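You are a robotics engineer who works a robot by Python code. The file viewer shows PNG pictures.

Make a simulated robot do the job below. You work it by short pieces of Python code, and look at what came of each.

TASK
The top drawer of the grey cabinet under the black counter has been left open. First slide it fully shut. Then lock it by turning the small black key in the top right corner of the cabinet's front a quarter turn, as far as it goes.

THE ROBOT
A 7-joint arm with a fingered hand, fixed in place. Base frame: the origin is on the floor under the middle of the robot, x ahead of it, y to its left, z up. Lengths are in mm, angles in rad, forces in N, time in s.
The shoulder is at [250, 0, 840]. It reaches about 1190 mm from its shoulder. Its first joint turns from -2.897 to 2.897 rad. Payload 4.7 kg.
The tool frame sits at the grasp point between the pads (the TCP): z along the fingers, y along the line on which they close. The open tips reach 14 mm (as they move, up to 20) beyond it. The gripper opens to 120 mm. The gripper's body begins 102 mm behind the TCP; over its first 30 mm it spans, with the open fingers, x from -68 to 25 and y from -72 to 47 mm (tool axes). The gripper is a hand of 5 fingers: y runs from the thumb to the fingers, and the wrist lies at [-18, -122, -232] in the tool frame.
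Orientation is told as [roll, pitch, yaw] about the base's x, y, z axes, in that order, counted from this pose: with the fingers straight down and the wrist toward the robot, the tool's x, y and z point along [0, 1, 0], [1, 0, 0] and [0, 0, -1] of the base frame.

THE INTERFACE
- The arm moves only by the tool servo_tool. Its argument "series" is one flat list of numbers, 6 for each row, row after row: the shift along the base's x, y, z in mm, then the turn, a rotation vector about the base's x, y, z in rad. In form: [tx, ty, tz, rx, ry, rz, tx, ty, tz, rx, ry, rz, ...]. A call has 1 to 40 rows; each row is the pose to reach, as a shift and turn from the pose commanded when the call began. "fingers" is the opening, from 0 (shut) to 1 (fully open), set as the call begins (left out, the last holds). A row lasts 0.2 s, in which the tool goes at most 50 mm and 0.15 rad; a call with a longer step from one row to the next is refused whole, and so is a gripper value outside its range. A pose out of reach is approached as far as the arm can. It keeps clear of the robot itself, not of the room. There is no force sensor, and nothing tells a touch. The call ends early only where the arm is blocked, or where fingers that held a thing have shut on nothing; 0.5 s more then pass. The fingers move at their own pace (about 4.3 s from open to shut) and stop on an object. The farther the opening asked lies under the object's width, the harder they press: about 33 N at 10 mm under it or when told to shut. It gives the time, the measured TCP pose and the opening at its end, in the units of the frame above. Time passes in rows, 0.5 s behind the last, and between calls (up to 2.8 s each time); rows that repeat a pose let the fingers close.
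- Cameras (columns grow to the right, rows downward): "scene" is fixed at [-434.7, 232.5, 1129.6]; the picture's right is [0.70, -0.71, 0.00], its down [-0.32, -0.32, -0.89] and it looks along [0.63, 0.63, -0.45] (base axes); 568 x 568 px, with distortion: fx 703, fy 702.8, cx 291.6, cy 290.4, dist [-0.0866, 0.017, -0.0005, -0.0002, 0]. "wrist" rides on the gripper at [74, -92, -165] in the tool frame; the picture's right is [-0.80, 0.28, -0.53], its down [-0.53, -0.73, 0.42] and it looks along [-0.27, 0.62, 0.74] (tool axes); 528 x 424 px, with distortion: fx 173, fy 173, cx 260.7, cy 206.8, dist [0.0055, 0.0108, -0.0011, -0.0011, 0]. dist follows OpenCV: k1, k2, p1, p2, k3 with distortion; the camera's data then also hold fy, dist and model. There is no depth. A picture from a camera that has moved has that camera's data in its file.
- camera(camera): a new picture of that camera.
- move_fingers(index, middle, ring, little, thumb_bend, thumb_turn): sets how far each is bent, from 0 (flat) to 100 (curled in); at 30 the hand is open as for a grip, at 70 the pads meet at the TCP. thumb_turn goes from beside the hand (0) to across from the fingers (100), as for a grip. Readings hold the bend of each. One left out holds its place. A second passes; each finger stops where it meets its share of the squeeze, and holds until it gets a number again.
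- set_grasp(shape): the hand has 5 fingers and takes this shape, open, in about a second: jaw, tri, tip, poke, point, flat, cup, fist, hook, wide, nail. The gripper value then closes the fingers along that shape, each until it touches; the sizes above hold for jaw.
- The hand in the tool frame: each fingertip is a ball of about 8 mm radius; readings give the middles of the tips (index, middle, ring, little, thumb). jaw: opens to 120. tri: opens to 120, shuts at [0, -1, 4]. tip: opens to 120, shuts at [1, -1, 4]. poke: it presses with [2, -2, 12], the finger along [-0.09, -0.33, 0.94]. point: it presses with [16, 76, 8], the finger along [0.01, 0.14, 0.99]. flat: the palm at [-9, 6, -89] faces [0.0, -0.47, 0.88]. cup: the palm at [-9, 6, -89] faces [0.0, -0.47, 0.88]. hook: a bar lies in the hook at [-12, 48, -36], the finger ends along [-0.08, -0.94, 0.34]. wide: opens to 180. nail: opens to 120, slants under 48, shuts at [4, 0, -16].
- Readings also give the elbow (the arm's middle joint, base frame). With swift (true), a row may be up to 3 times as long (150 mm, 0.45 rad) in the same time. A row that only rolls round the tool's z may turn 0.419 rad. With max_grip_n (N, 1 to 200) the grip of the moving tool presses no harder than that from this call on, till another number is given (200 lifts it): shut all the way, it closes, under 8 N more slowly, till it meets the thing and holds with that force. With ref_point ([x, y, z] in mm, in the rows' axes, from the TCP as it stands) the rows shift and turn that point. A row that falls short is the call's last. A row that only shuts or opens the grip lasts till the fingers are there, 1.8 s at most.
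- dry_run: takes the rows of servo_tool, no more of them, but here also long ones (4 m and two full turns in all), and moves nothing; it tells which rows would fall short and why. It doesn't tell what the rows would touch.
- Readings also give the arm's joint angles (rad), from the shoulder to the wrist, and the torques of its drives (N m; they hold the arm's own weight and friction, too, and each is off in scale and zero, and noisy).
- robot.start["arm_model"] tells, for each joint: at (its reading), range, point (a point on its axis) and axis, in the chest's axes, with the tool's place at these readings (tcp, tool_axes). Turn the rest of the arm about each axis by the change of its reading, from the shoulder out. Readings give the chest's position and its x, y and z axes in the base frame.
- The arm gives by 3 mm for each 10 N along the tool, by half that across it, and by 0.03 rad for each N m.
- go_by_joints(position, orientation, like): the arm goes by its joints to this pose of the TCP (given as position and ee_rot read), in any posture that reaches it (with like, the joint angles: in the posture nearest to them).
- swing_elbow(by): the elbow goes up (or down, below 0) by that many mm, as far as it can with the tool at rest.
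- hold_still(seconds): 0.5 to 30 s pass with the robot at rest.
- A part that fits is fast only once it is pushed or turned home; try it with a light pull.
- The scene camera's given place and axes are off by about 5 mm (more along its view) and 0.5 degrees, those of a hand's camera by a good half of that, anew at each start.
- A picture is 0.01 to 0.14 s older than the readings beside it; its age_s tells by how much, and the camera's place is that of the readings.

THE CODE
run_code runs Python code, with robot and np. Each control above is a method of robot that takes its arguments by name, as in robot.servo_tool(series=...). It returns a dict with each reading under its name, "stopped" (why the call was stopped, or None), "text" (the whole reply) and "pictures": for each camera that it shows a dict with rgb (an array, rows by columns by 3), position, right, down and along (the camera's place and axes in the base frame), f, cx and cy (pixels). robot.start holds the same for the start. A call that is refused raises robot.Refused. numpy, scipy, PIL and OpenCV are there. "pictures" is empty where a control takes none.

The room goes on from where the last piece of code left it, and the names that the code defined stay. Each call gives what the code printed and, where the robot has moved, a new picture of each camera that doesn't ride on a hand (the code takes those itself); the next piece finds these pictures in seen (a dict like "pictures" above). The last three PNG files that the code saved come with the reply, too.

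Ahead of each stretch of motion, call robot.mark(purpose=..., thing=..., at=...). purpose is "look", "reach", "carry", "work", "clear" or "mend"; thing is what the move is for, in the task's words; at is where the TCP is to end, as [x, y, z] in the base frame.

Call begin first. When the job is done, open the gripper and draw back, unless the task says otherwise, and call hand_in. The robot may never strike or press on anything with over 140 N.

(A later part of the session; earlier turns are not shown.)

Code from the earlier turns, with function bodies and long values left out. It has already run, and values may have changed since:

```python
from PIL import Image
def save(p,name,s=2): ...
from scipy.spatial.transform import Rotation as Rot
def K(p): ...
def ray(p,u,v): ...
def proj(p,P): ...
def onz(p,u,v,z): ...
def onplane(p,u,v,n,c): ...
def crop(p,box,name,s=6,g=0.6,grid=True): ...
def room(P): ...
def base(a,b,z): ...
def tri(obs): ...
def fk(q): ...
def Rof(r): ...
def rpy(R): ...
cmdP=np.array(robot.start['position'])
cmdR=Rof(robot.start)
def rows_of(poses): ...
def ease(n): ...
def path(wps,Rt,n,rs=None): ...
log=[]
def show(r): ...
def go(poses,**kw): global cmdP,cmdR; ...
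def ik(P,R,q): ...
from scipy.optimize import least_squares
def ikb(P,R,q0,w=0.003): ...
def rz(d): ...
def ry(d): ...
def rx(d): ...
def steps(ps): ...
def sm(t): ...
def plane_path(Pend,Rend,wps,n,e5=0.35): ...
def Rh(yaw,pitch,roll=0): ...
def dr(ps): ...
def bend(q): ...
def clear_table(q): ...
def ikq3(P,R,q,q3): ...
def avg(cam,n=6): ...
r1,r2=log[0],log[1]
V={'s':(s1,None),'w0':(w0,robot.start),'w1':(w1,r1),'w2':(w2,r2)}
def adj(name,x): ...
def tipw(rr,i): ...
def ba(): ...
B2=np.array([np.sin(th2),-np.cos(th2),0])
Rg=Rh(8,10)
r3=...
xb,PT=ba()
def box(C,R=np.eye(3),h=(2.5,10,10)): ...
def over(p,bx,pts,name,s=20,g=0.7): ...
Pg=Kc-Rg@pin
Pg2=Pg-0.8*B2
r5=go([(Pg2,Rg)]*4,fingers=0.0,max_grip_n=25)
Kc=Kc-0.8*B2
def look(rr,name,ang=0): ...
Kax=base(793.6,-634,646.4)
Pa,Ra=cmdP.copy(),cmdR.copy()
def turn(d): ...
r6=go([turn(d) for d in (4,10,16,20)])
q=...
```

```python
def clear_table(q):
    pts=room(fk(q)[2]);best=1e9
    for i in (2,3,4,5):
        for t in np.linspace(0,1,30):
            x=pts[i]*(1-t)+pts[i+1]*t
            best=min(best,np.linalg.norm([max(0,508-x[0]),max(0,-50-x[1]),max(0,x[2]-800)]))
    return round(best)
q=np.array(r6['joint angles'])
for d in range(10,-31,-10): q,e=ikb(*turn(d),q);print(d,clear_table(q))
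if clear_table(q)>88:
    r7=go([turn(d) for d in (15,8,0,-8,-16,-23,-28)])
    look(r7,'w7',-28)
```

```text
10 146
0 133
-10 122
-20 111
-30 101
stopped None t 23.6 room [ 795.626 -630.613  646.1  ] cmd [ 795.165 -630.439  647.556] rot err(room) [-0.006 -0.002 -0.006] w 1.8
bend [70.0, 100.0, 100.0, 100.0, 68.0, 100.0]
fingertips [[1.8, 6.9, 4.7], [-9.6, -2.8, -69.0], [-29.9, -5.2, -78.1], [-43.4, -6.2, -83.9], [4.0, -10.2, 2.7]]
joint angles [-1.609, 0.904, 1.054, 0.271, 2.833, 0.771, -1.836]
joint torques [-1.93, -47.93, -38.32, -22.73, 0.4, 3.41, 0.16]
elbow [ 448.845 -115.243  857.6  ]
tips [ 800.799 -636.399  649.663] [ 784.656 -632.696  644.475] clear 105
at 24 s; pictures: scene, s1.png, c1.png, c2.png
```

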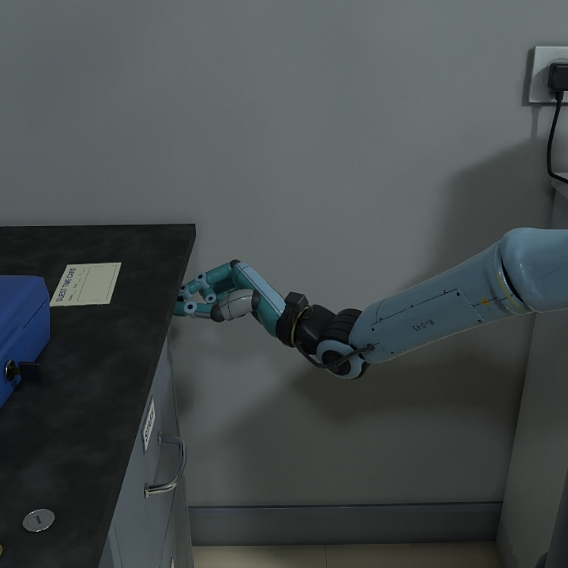

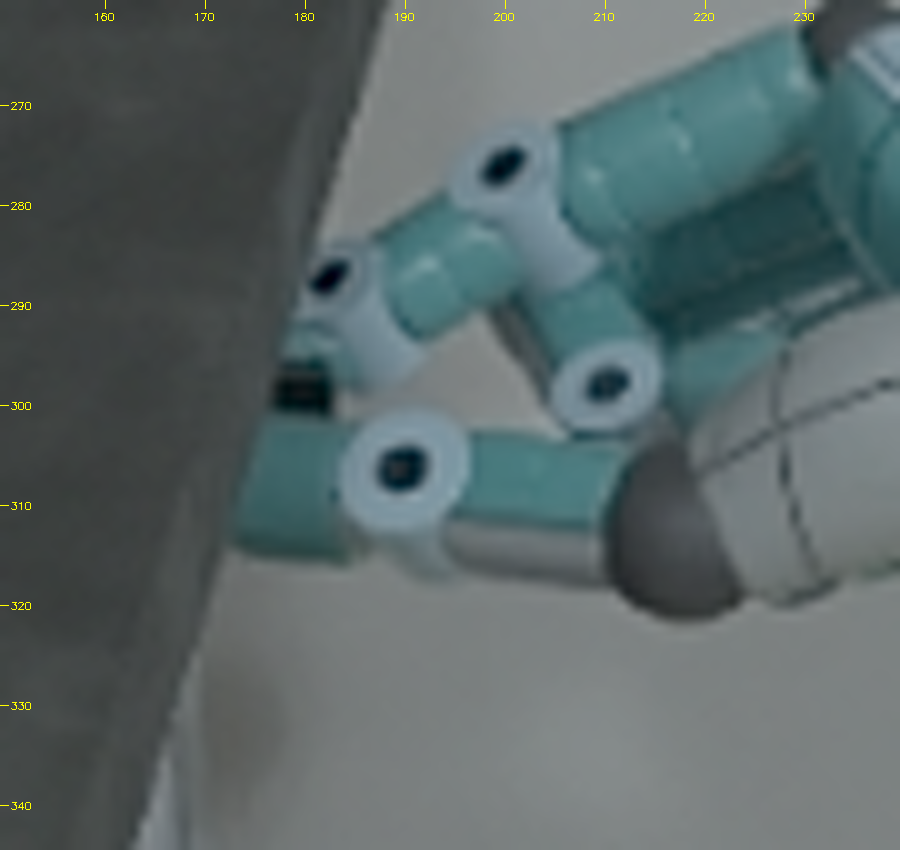

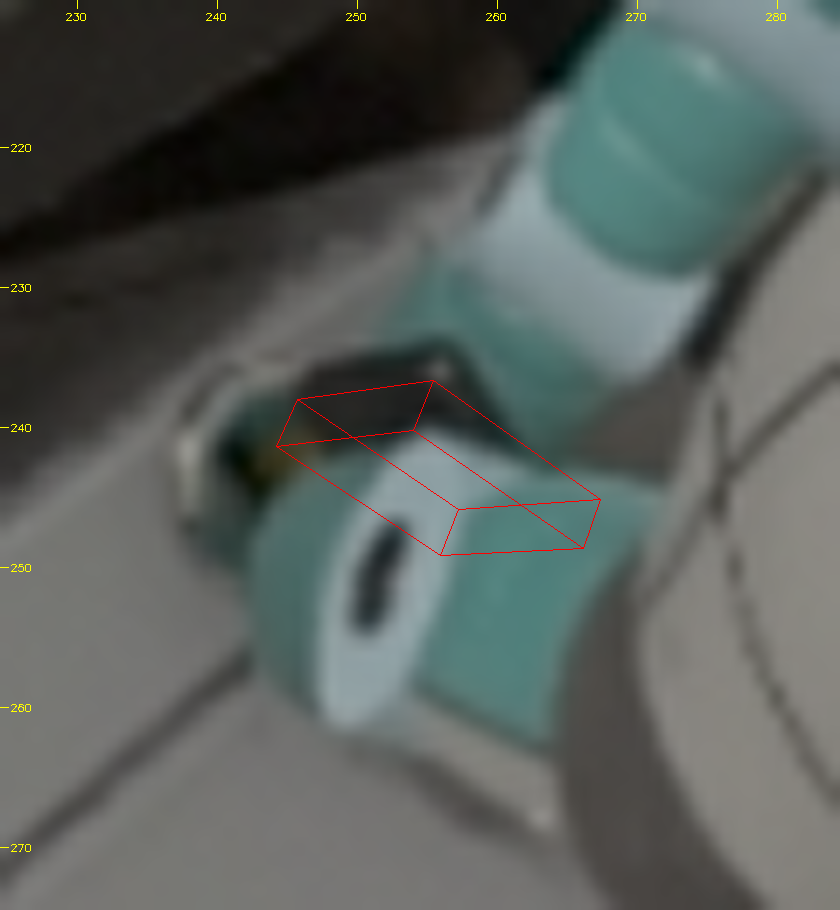

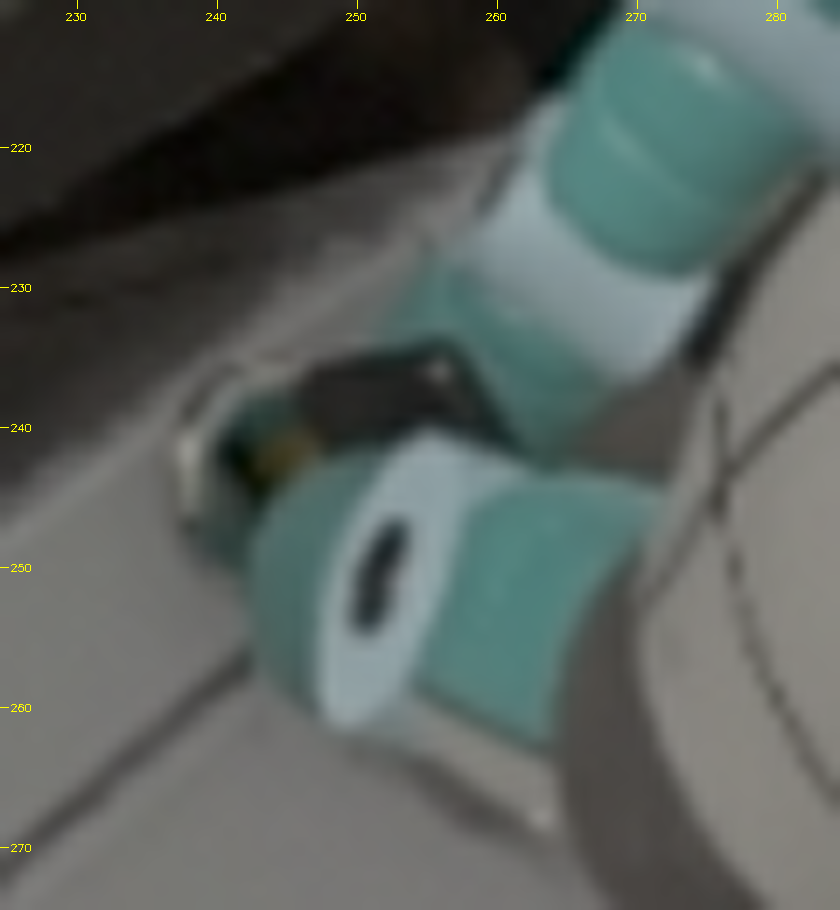

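```python
def panel(name,angs,bx=(238,228,274,256),s=12,C=None):
    C=base(793.6,-632.6,646.5) if C is None else C
    ims=[]
    for d in angs:
        p=adj(name,xb)
        if d is None: crop(p,bx,'t.png',s,0.55)
        else: over(p,bx,box(C,Rot.from_rotvec(-B2*np.radians(d)).as_matrix(),(2.0,9.3,9.3)),'t.png',s,0.55)
        ims.append(np.array(Image.open('t.png')))
    return np.hstack(ims)
Image.fromarray(np.vstack([panel('w4',(None,0,0)),panel('w5',(None,0,-5)),panel('w6',(None,0,8)),panel('w7',(None,0,-10))])).save('c1.png')
ims=[]
for x in log[-3:]: print(list(x['pictures']))
```

```text
[]
[]
[]
at 24 s; pictures: t.png, c1.png
```

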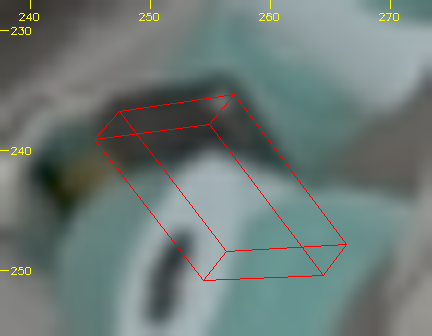

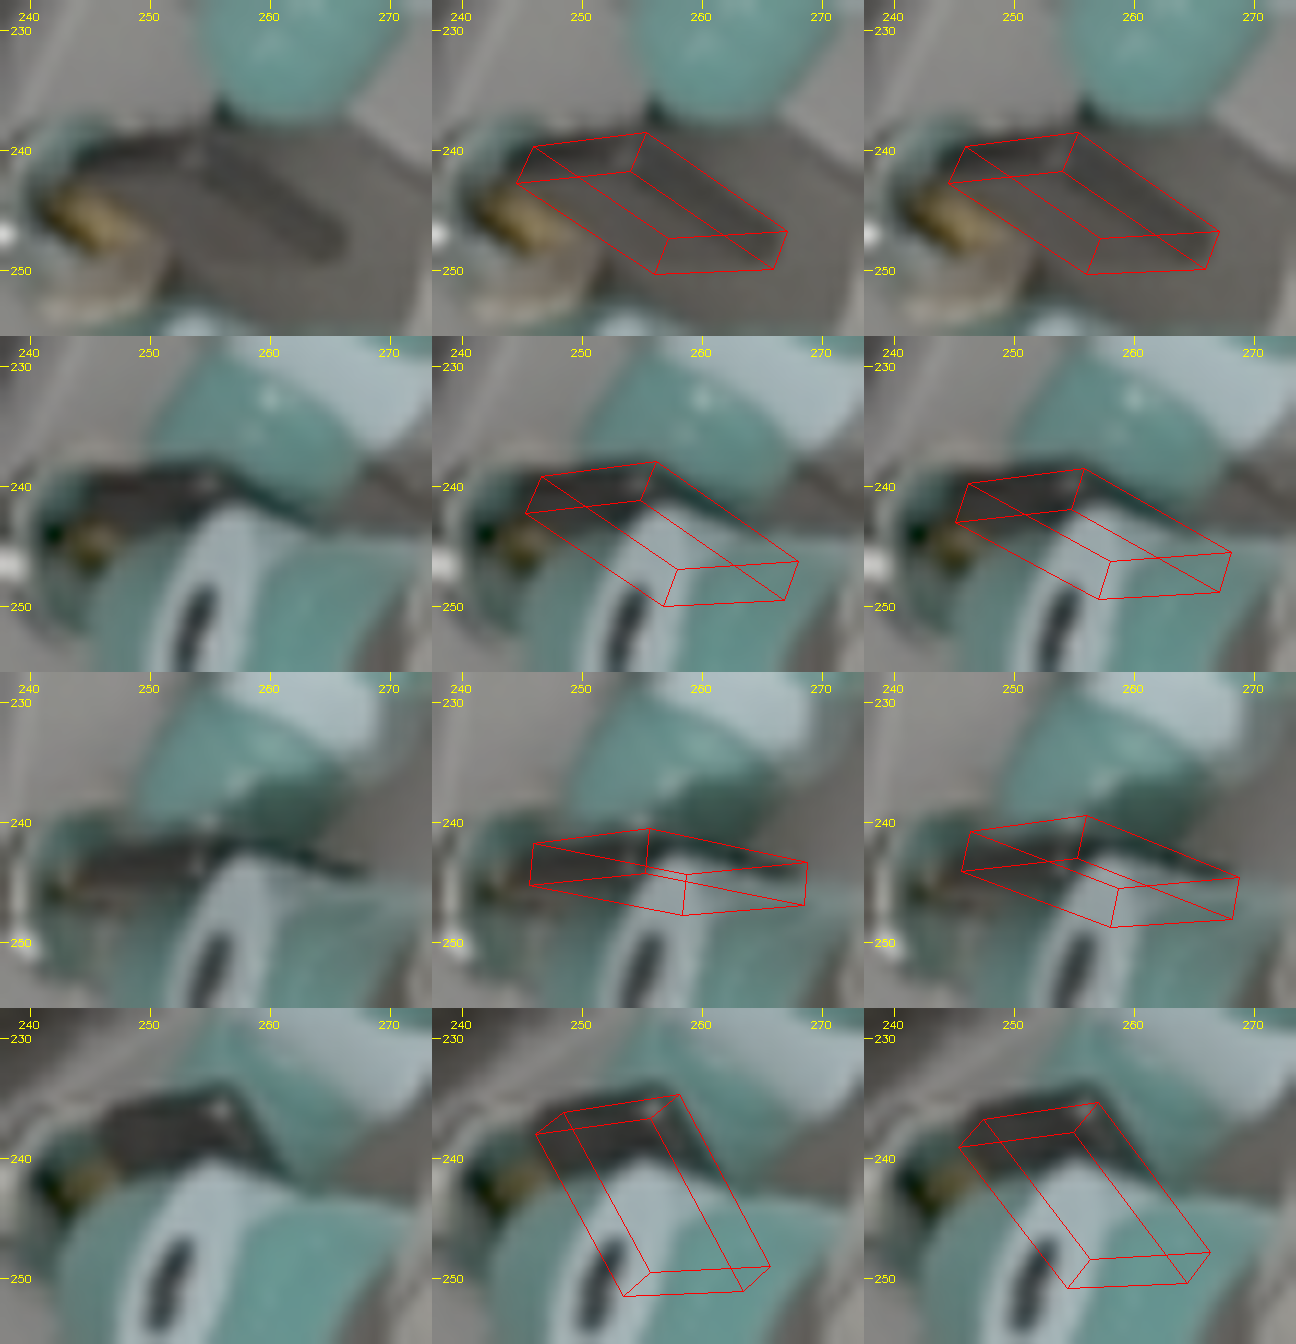

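```python
r8=go([turn(d) for d in (-30,-35,-41,-45)],fingers=0.0,max_grip_n=40)
look(r8,'w8',-15)
Image.fromarray(np.vstack([panel('w8',(None,0,-10)),panel('w8',(-20,-30,-45))])).save('c1.png')
```

```text
stopped None t 25.0 room [ 795.768 -630.753  646.1  ] cmd [ 794.757 -630.443  647.972] rot err(room) [-0.005 -0.005 -0.01 ] w 1.2
bend [70.0, 100.0, 100.0, 100.0, 68.0, 99.0]
fingertips [[1.8, 6.9, 4.7], [-9.6, -2.8, -69.0], [-29.9, -5.2, -78.1], [-43.4, -6.2, -83.9], [6.4, -9.7, 3.0]]
joint angles [-1.6, 0.986, 0.993, 0.26, 2.826, 0.934, -2.087]
joint torques [-2.98, -50.66, -38.99, -25.01, 0.39, 4.01, 0.17]
elbow [ 457.211 -119.584  837.9  ]
tips [ 799.705 -636.55   650.982] [ 784.46  -633.654  643.314] clear 93
at 25 s; pictures: scene, c2.png, t.png, c1.png
```

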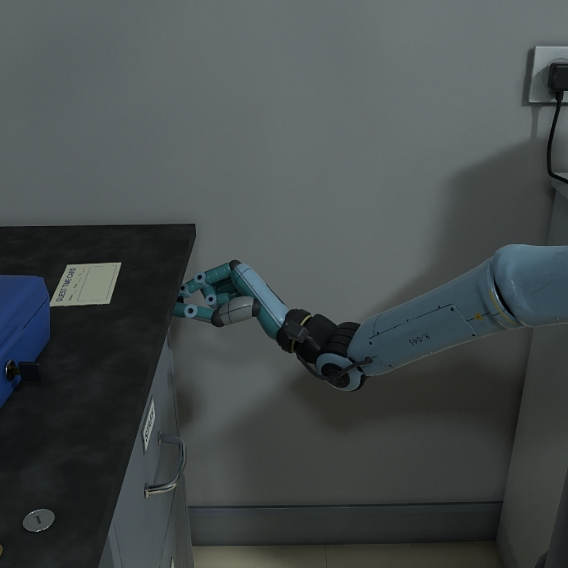

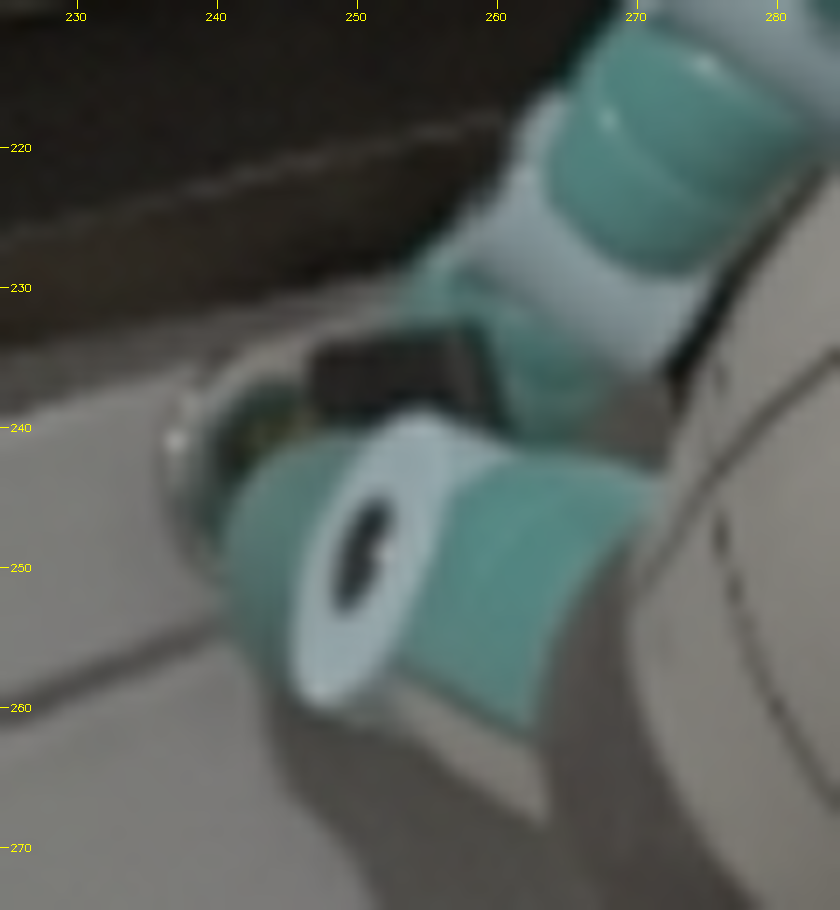

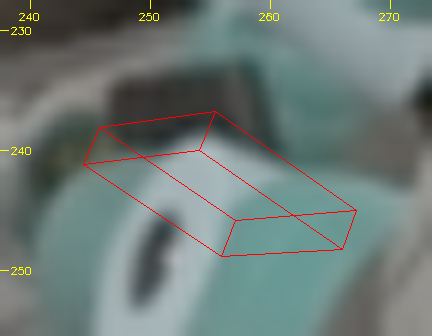

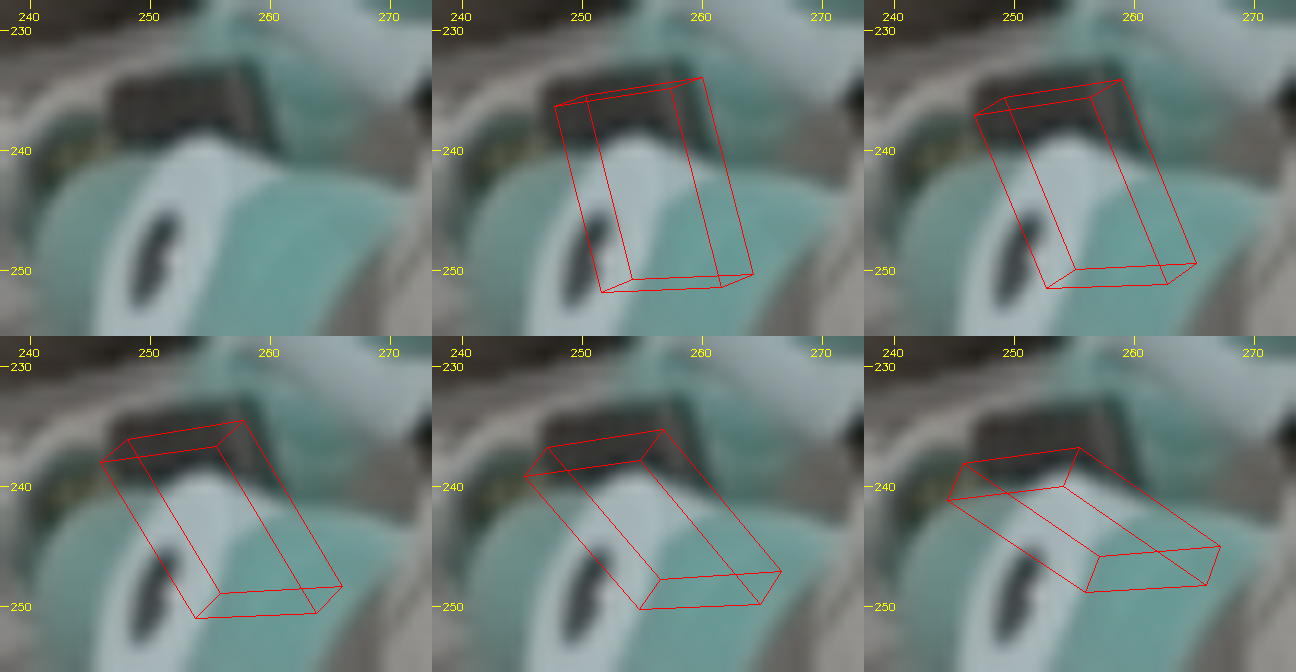

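```python
Kax=base(793.3,-634,646.8);Pa=Pa+base(-0.2,0,0.3)
q=np.array(r8['joint angles'])
for d in range(-30,141,10):
    q,e=ikb(*turn(d),q)
    if d>=60:print(d,q,round(e,3),clear_table(q))
print(dr([turn(d) for d in range(-30,141,10)]))
robot.mark(purpose='mend',thing='small black key',at=[float(x) for x in turn(28)[0]])
r9=go([turn(d) for d in (-42,-35,-27,-19,-11,-3,5,13,20,25,28)],fingers=0.2)
look(r9,'w9',0)
Image.fromarray(np.vstack([panel('w9',(None,0,10))])).save('c1.png')
```

```text
60 [-1.549  1.044  0.284  0.94   1.672  0.578  0.469] 0.0 186
70 [-1.536  1.095  0.215  0.935  1.541  0.659  0.733] 0.0 177
80 [-1.523  1.145  0.162  0.911  1.452  0.754  0.962] 0.0 165
90 [-1.511  1.197  0.119  0.873  1.4    0.855  1.164] 0.0 150
100 [-1.499  1.252  0.081  0.826  1.376  0.958  1.346] 0.0 134
110 [-1.489  1.311  0.047  0.773  1.375  1.059  1.517] 0.0 116
120 [-1.48   1.372  0.014  0.715  1.393  1.154  1.682] 0.0 97
130 [-1.473  1.436 -0.017  0.653  1.428  1.241  1.843] 0.0 77
140 [-1.468  1.502 -0.047  0.59   1.477  1.316  2.005] 0.0 57
would fall short: row 18 (row 18: joint 4, 7 at its end (1 is at the shoulder); short by 1.0 mm and 1.536 rad; another posture of the arm reaches the 
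stopped None t 28.5 room [ 795.69 -629.41  646.5 ] cmd [ 795.161 -630.437  645.988] rot err(room) [0.001 0.006 0.001] w 23.2
bend [61.0, 93.0, 95.0, 96.0, 62.0, 100.0]
fingertips [[-0.8, 20.8, 4.9], [-9.8, -3.4, -55.4], [-28.8, -8.4, -66.0], [-43.7, -9.4, -73.1], [-0.2, -22.0, 4.0]]
joint angles [-1.587, 0.869, 0.677, 0.737, 2.288, 0.468, -0.548]
joint torques [-1.33, -43.4, -34.81, -18.3, 0.54, 1.32, -0.05]
elbow [ 479.045 -130.076  960.   ]
tips [ 812.391 -636.792  635.37 ] [ 775.747 -630.394  656.566] clear 180
at 29 s; pictures: scene, c2.png, t.png, c1.png
```

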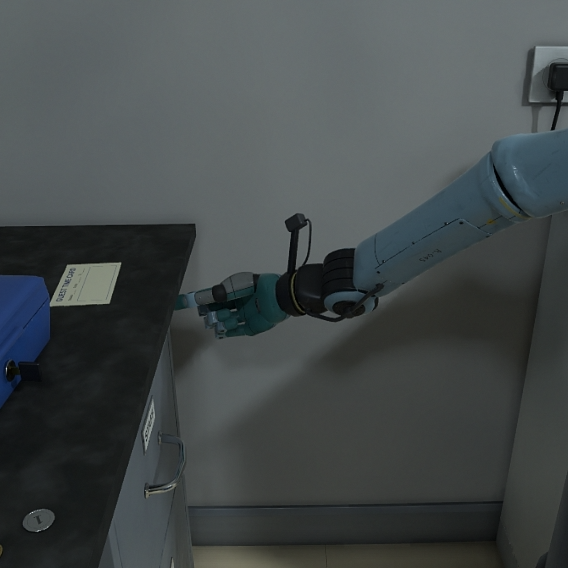

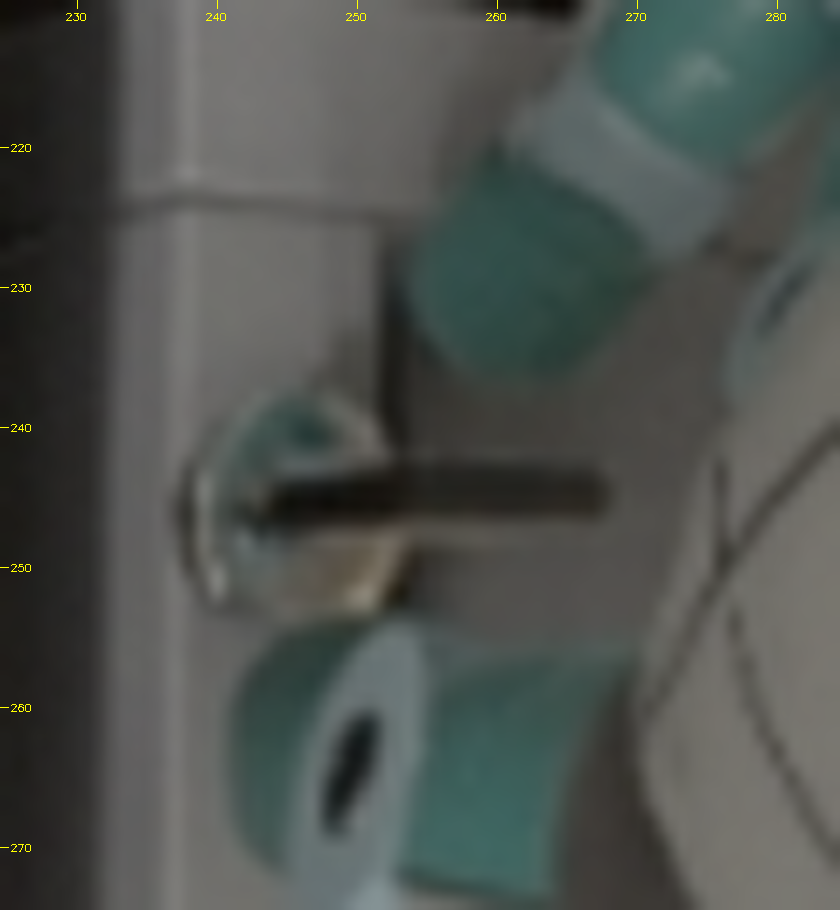

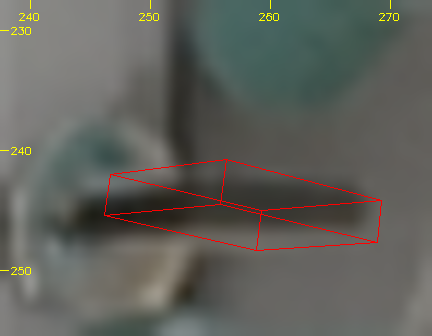

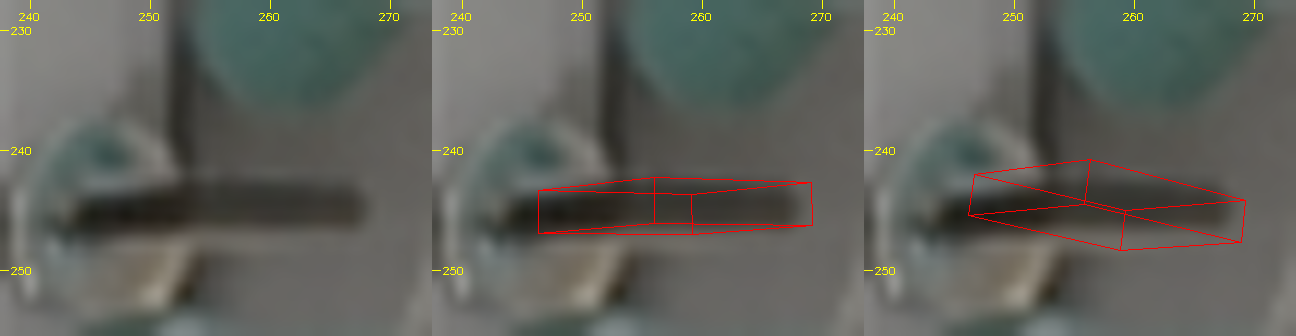

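```python
Kax=base(793.5,-634,647.2);Pa=Pa+base(0.2,0,0.5)
robot.mark(purpose='work',thing='small black key',at=[float(x) for x in turn(100)[0]])
r10=go([turn(d) for d in (28,28,28,29,32,37,42,45)],fingers=0.0,max_grip_n=40)
look(r10,'w10',25)
Image.fromarray(np.vstack([panel('w10',(None,0,10)),panel('w10',(20,30,45))])).save('c1.png')
```

```text
stopped None t 31.8 room [ 797.253 -630.816  650.7  ] cmd [ 795.111 -630.44   645.941] rot err(room) [ 0.003  0.002 -0.007] w 0.2
bend [70.0, 100.0, 100.0, 100.0, 69.0, 100.0]
fingertips [[2.5, 3.3, 4.1], [-9.5, -2.5, -70.0], [-30.3, -5.6, -78.1], [-43.9, -6.4, -84.0], [-6.1, -10.0, 3.3]]
joint angles [-1.567, 0.958, 0.438, 0.885, 1.944, 0.487, 0.012]
joint torques [-2.73, -39.9, -28.93, -12.05, -0.55, 1.46, -0.36]
elbow [ 493.289 -135.871  979.5  ]
tips [ 800.427 -635.653  650.001] [ 785.455 -631.787  653.523] clear 194
at 32 s; pictures: scene, c2.png, t.png, c1.png
```

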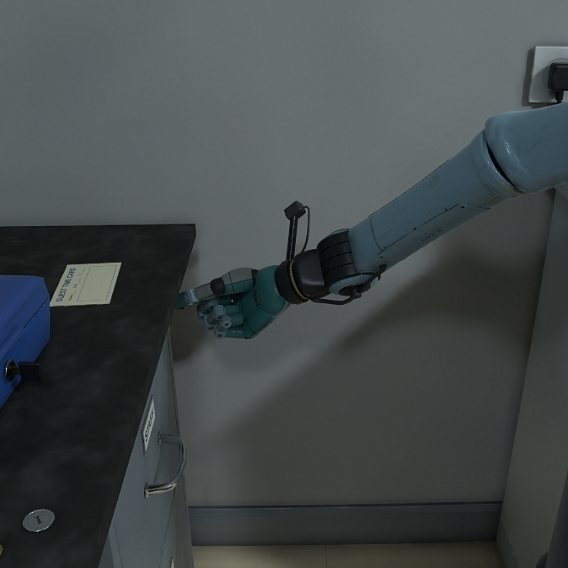

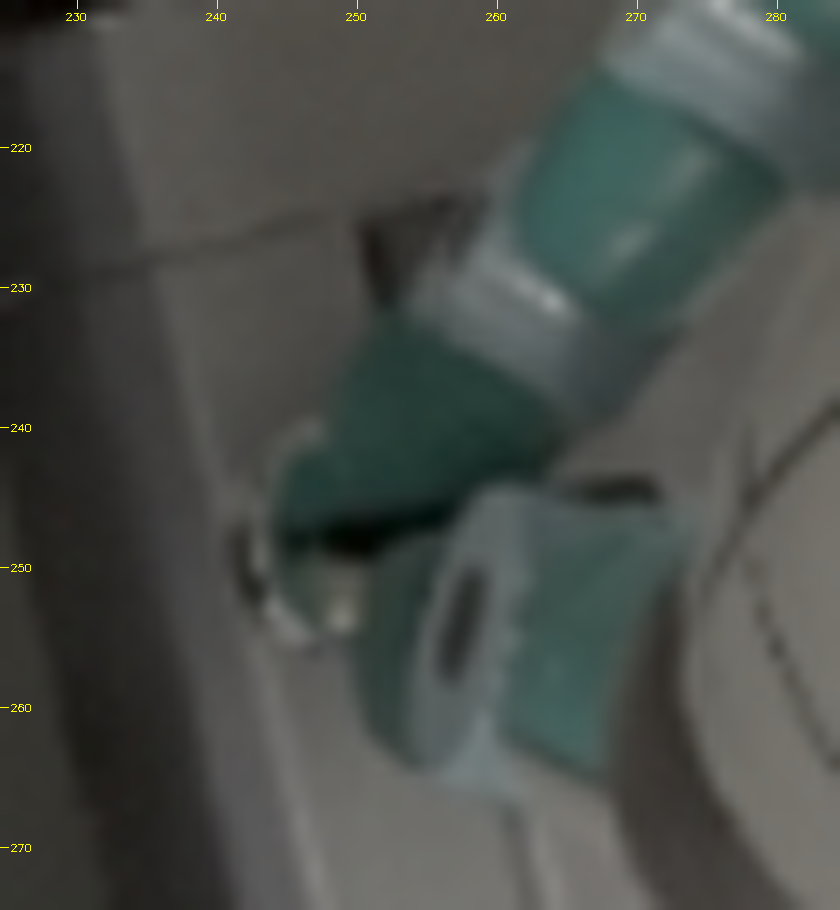

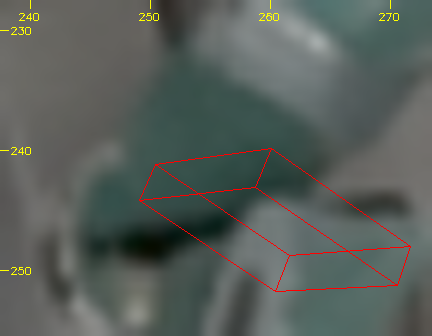

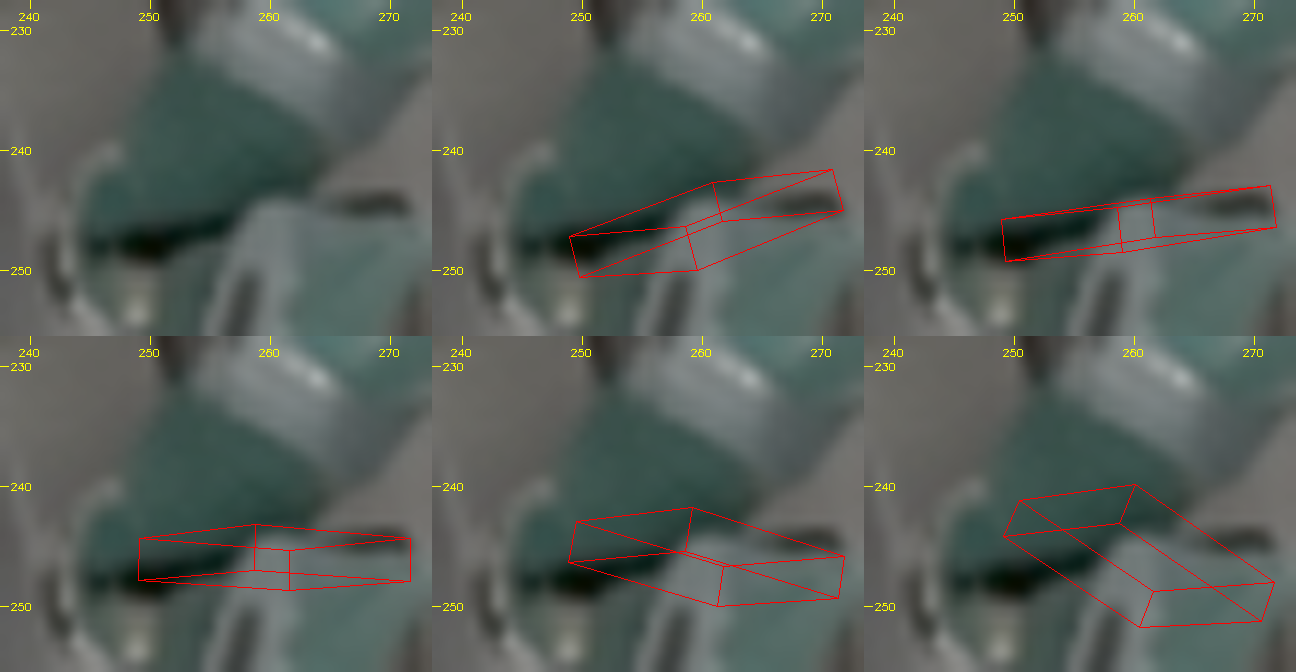

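```python
def tb(d,back): P,R=turn(d);return (P+B2*back,R)
p=[tb(43,0),tb(39,0),tb(33,2),tb(26,8),tb(19,17),tb(13,25),tb(10,29)]
print(dr(p))
robot.mark(purpose='mend',thing='small black key',at=[float(x) for x in p[-1][0]])
r11=go(p,fingers=0.5)
r11=robot.set_grasp(shape='tri');show(r11)
w=avg('wrist',3);V['w11']=(w,r11);s=avg('scene',3)
crop(s,(150,260,240,345),'s1.png',10,0.6)
bx=(222,228,258,256)
Image.fromarray(np.vstack([panel('w11',(None,0,10),bx)])).save('c1.png')
```

```text
every row is in reach
stopped None t 33.8 room [ 795.616 -601.762  647.4  ] cmd [ 795.283 -601.437  647.111] rot err(room) [-0.004 -0.002  0.003] w 60.1
bend [50.0, 93.0, 95.0, 96.0, 49.0, 100.0]
fingertips [[0.0, 38.3, 5.1], [-9.6, -4.6, -55.9], [-30.1, -8.3, -67.2], [-43.2, -10.2, -74.3], [-0.9, -39.3, 3.7]]
joint angles [-1.574, 0.757, 0.922, 0.625, 2.573, 0.555, -1.075]
joint torques [-0.81, -42.03, -33.76, -18.33, 0.5, 1.76, -0.06]
elbow [ 461.817 -107.963  949.2  ]
stopped None t 34.7 room [ 795.758 -601.761  647.6  ] cmd [ 795.283 -601.437  647.111] rot err(room) [-0.003 -0.004  0.002] w 116.1
bend [30.0, 32.0, 95.0, 96.0, 32.0, 100.0]
fingertips [[10.8, 68.0, 3.8], [-10.4, 64.6, 4.7], [-30.1, -8.3, -67.2], [-43.2, -10.2, -74.3], [-0.3, -67.7, 2.9]]
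joint angles [-1.574, 0.757, 0.922, 0.625, 2.573, 0.557, -1.075]
joint torques [-1.26, -42.01, -33.72, -18.14, 0.49, 1.67, -0.07]
elbow [ 461.817 -107.963  949.2  ]
at 35 s; pictures: scene, s1.png, t.png, c1.png
```

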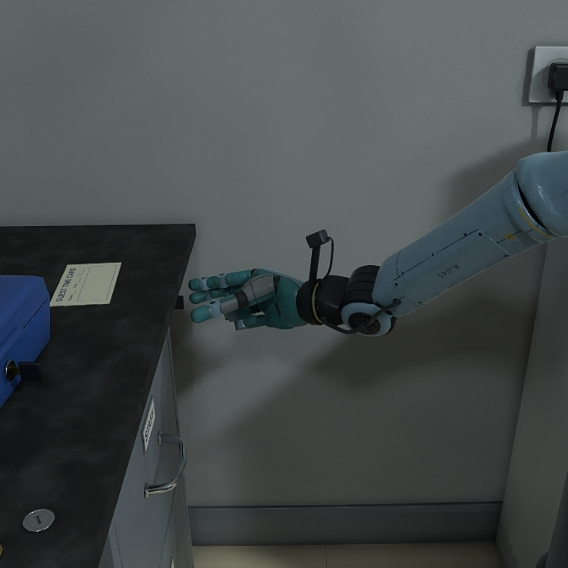

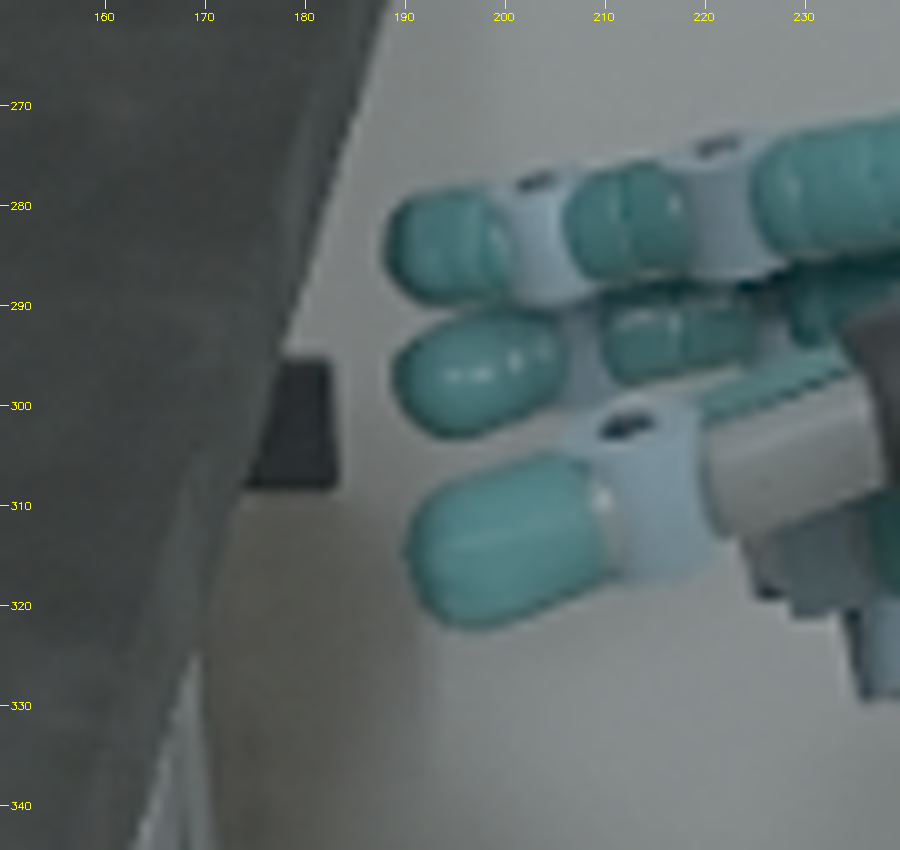

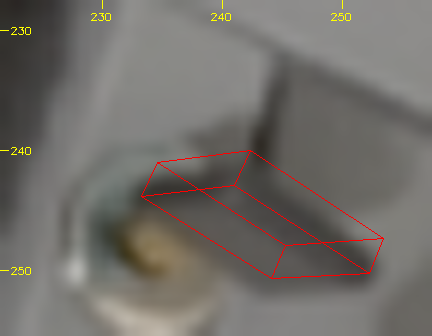

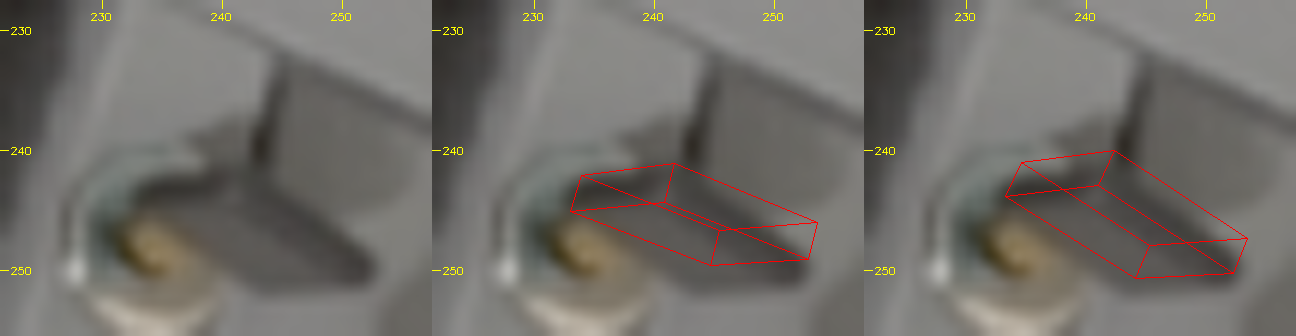

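```python
Kax=base(793.2,-633.5,646.6)
Ra=Rh(7,6);Pa=Kax-Ra@np.array([-3.7,-1,4.])
p=path([turn(10)[0]],turn(10)[1],12)
print(dr(p+[turn(d) for d in range(20,131,10)]))
robot.mark(purpose='reach',thing='small black key',at=[float(x) for x in p[-1][0]])
r12=go(p,fingers=0.17)
look(r12,'w12',10);print(room(tipw(r12,1)))
q=np.array(r12['joint angles'])
for d in range(20,131,10):
    q,e=ikb(*turn(d),q);P,R=turn(d)
    print(d,round(e,3),clear_table(q),'cam',room(P+R@[74,-92,-165]),'wrist',room(fk(q)[2][5]))
```

```text
every row is in reach
stopped None t 37.6 room [ 794.276 -629.418  652.2  ] cmd [ 795.336 -630.041  650.363] rot err(room) [-0.002 -0.002 -0.   ] w 20.0
bend [63.0, 63.0, 95.0, 96.0, 64.0, 100.0]
fingertips [[10.4, 18.5, 5.6], [-10.9, 19.1, 5.1], [-30.4, -8.5, -65.8], [-43.2, -10.2, -74.3], [-0.1, -20.0, 3.8]]
joint angles [-1.609, 0.824, 0.906, 0.545, 2.697, 0.565, -1.129]
joint torques [-1.29, -41.99, -33.82, -18.79, 0.38, 1.71, -0.08]
elbow [ 459.787 -125.368  924.3  ]
tips [ 813.43  -638.121  658.457] [ 774.248 -630.92   655.524] clear 150
[ 810.346 -635.449  637.537]
20 0.0 162 cam [ 759.022 -464.063  760.627] wrist [ 708.909 -384.788  689.161]
30 0.0 176 cam [ 779.319 -463.886  764.573] wrist [ 717.544 -384.712  702.769]
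40 0.0 189 cam [ 799.992 -463.705  764.934] wrist [ 728.411 -384.615  714.669]
50 0.0 195 cam [ 820.414 -463.527  761.7  ] wrist [ 741.181 -384.501  724.502]
60 0.0 193 cam [ 839.964 -463.357  754.968] wrist [ 755.465 -384.373  731.968]
70 0.0 187 cam [ 858.048 -463.199  744.944] wrist [ 770.831 -384.237  736.842]
80 0.0 177 cam [ 874.117 -463.058  731.931] wrist [ 786.809 -384.095  738.974]
90 0.0 164 cam [ 887.682 -462.94   716.326] wrist [ 802.915 -383.953  738.299]
100 0.0 149 cam [ 898.332 -462.847  698.602] wrist [ 818.658 -383.815  734.838]
110 0.0 132 cam [ 905.742 -462.783  679.298] wrist [ 833.562 -383.684  728.696]
120 0.0 114 cam [ 909.687 -462.748  659.001] wrist [ 847.172 -383.564  720.059]
130 0.0 94 cam [ 910.048 -462.745  638.327] wrist [ 859.075 -383.459  709.19 ]
at 38 s; pictures: scene, s1.png, c1.png, c2.png
```

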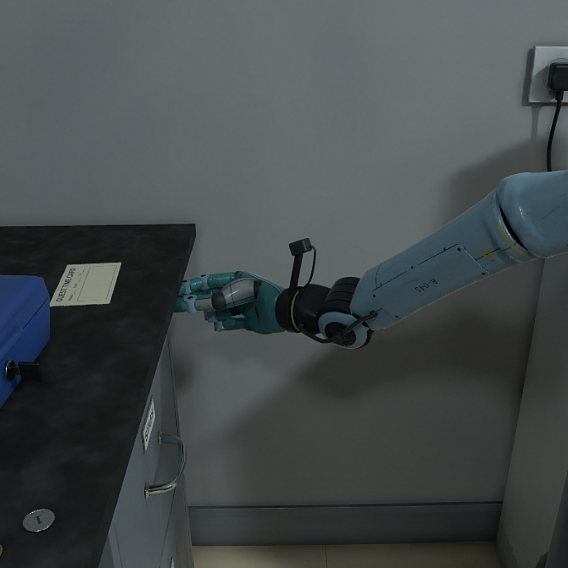

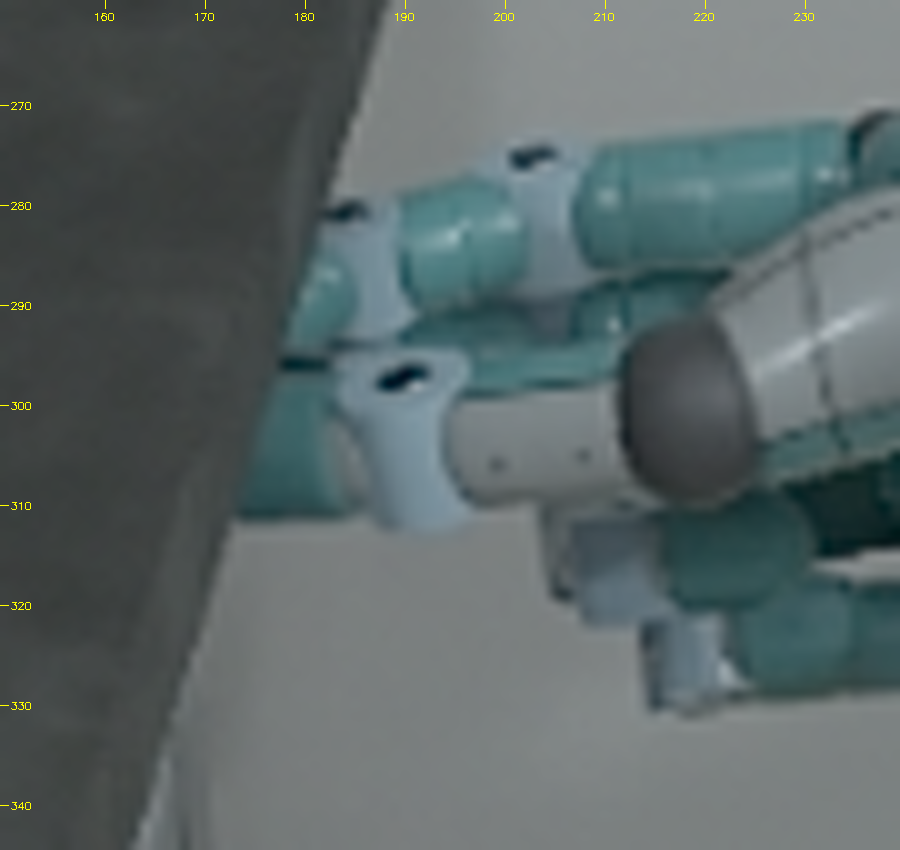

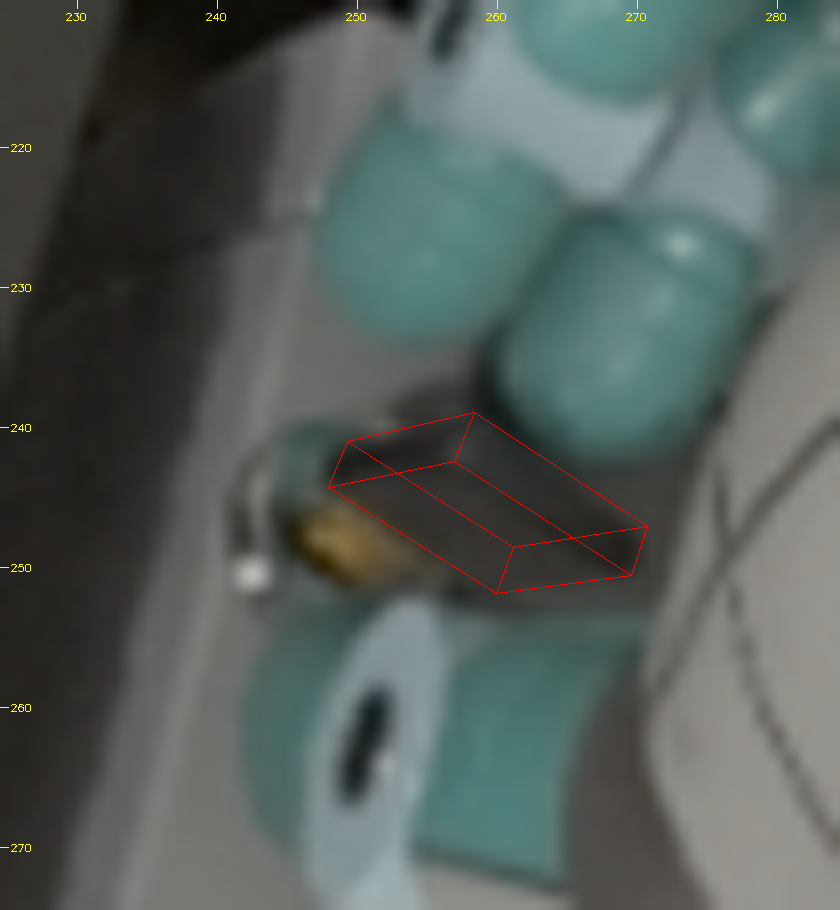

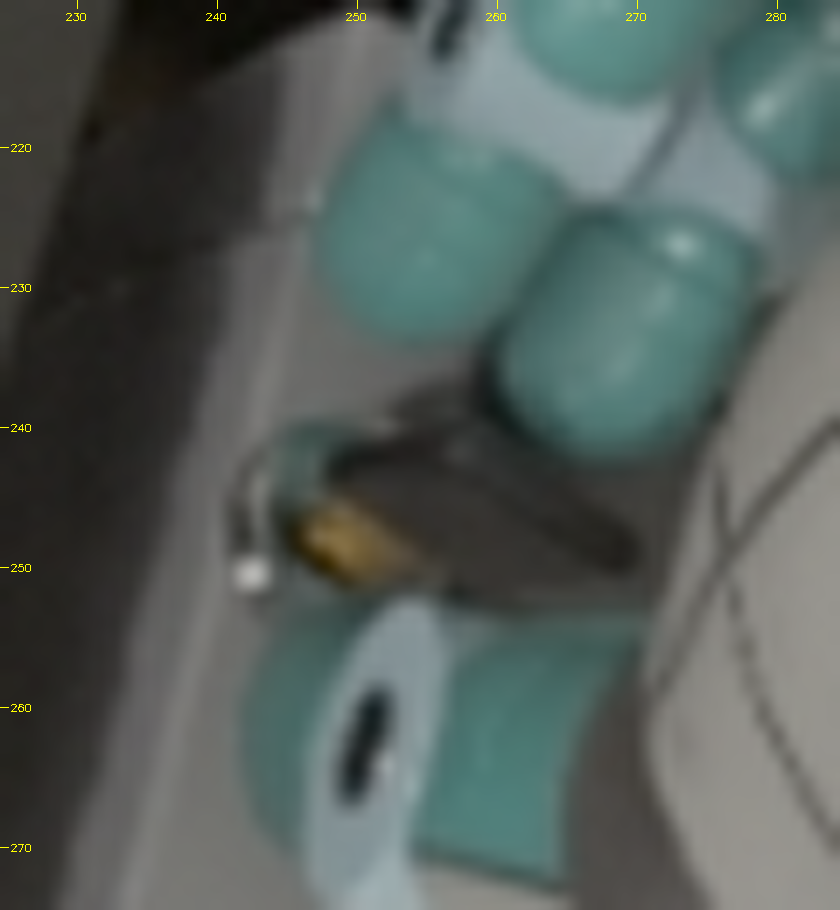

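```python
cs=adj('s',xb)
print('skirting foot',room(onz(cs,267,544.5,0)),room(onz(cs,495,541,0)))
rs=[r1,r2,r3,r6,r10,r7]
cen=[(489,244),(310,336),(334,256),(295,231),(295,210),(296,302)]
def trit(uvs,rs):
    f=lambda x:np.concatenate([proj(cs,np.array(r_['position'])+Rof(r_)@x)[0]-uv for r_,uv in zip(rs,uvs)])
    s=least_squares(f,[74,-92,-165.]);return s.x,s.fun
hc,e=trit(cen,rs);print(hc,e)
for pit in (6,0,-3):
    Ra=Rh(8,pit);Pa=Kax-Ra@np.array([-3.5,-1,4.])
    print(pit,[round(room(turn(d)[0]+turn(d)[1]@hc)[0]) for d in (90,100,110,120,130)],dr([turn(d) for d in range(10,131,10)]))
```

```text
skirting foot [ 929.06  -513.388    0.   ] [922.368 -31.885   0.   ]
[  76.958 -103.353 -178.492] [-1.245  1.332  1.233 -0.048  0.175 -0.586  0.897 -0.486 -0.099 -0.527
 -0.441  0.019]
6 [892, 904, 912, 917, 917] every row is in reach
0 [872, 884, 893, 899, 902] every row is in reach
-3 [862, 874, 883, 890, 894] every row is in reach
at 38 s; pictures: scene
```

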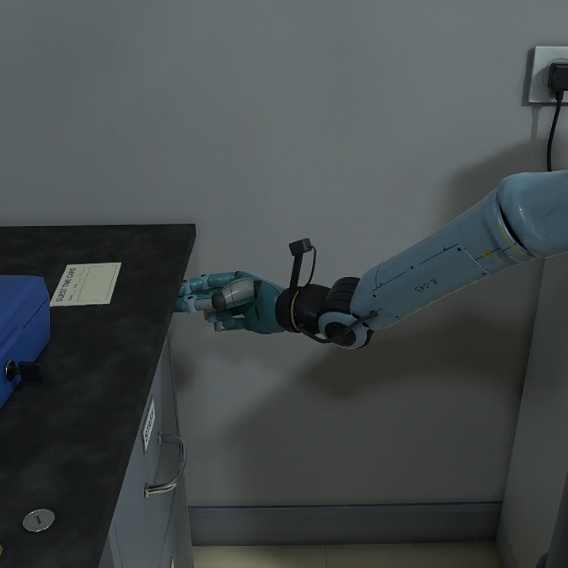

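```python
pin=np.array([-3.0,-1,4.])
def tp(d,pit,yaw=8): R=Rh(yaw,pit,d);return (Kax-R@pin,R)
Ra=Rh(8,-3);Pa=Kax-Ra@pin
p=[tp(10,3),tp(11,-1),tp(12,-3),turn(12),turn(12),turn(14)]+[turn(d) for d in (19,26,33,40,46,50)]
print(dr(p))
robot.mark(purpose='work',thing='small black key',at=[float(x) for x in turn(100)[0]])
r13=go(p,fingers=0.0,max_grip_n=40)
look(r13,'w13',40);print(room(tipw(r13,1)))
Image.fromarray(np.vstack([panel('w13',(None,10,20)),panel('w13',(30,40,50))])).save('c1.png')
```

```text
every row is in reach
stopped None t 40.7 room [ 799.582 -629.885  652.7  ] cmd [ 796.301 -629.499  647.212] rot err(room) [-0.     0.007 -0.01 ] w 0.0
bend [70.0, 71.0, 100.0, 100.0, 75.0, 100.0]
fingertips [[15.3, 4.7, 4.2], [-11.7, 5.8, 4.2], [-29.9, -5.4, -78.3], [-43.4, -6.6, -84.4], [7.9, -1.5, 1.0]]
joint angles [-1.6, 0.864, 0.693, 0.75, 2.361, 0.496, -0.171]
joint torques [-2.47, -36.85, -26.85, -10.91, -0.4, 1.04, -0.19]
elbow [ 472.478 -131.737  959.7  ]
tips [ 814.119 -633.616  659.669] [ 804.573 -630.158  659.078] clear 180
[ 794.335 -635.556  641.366]
at 41 s; pictures: scene, c2.png, t.png, c1.png
```

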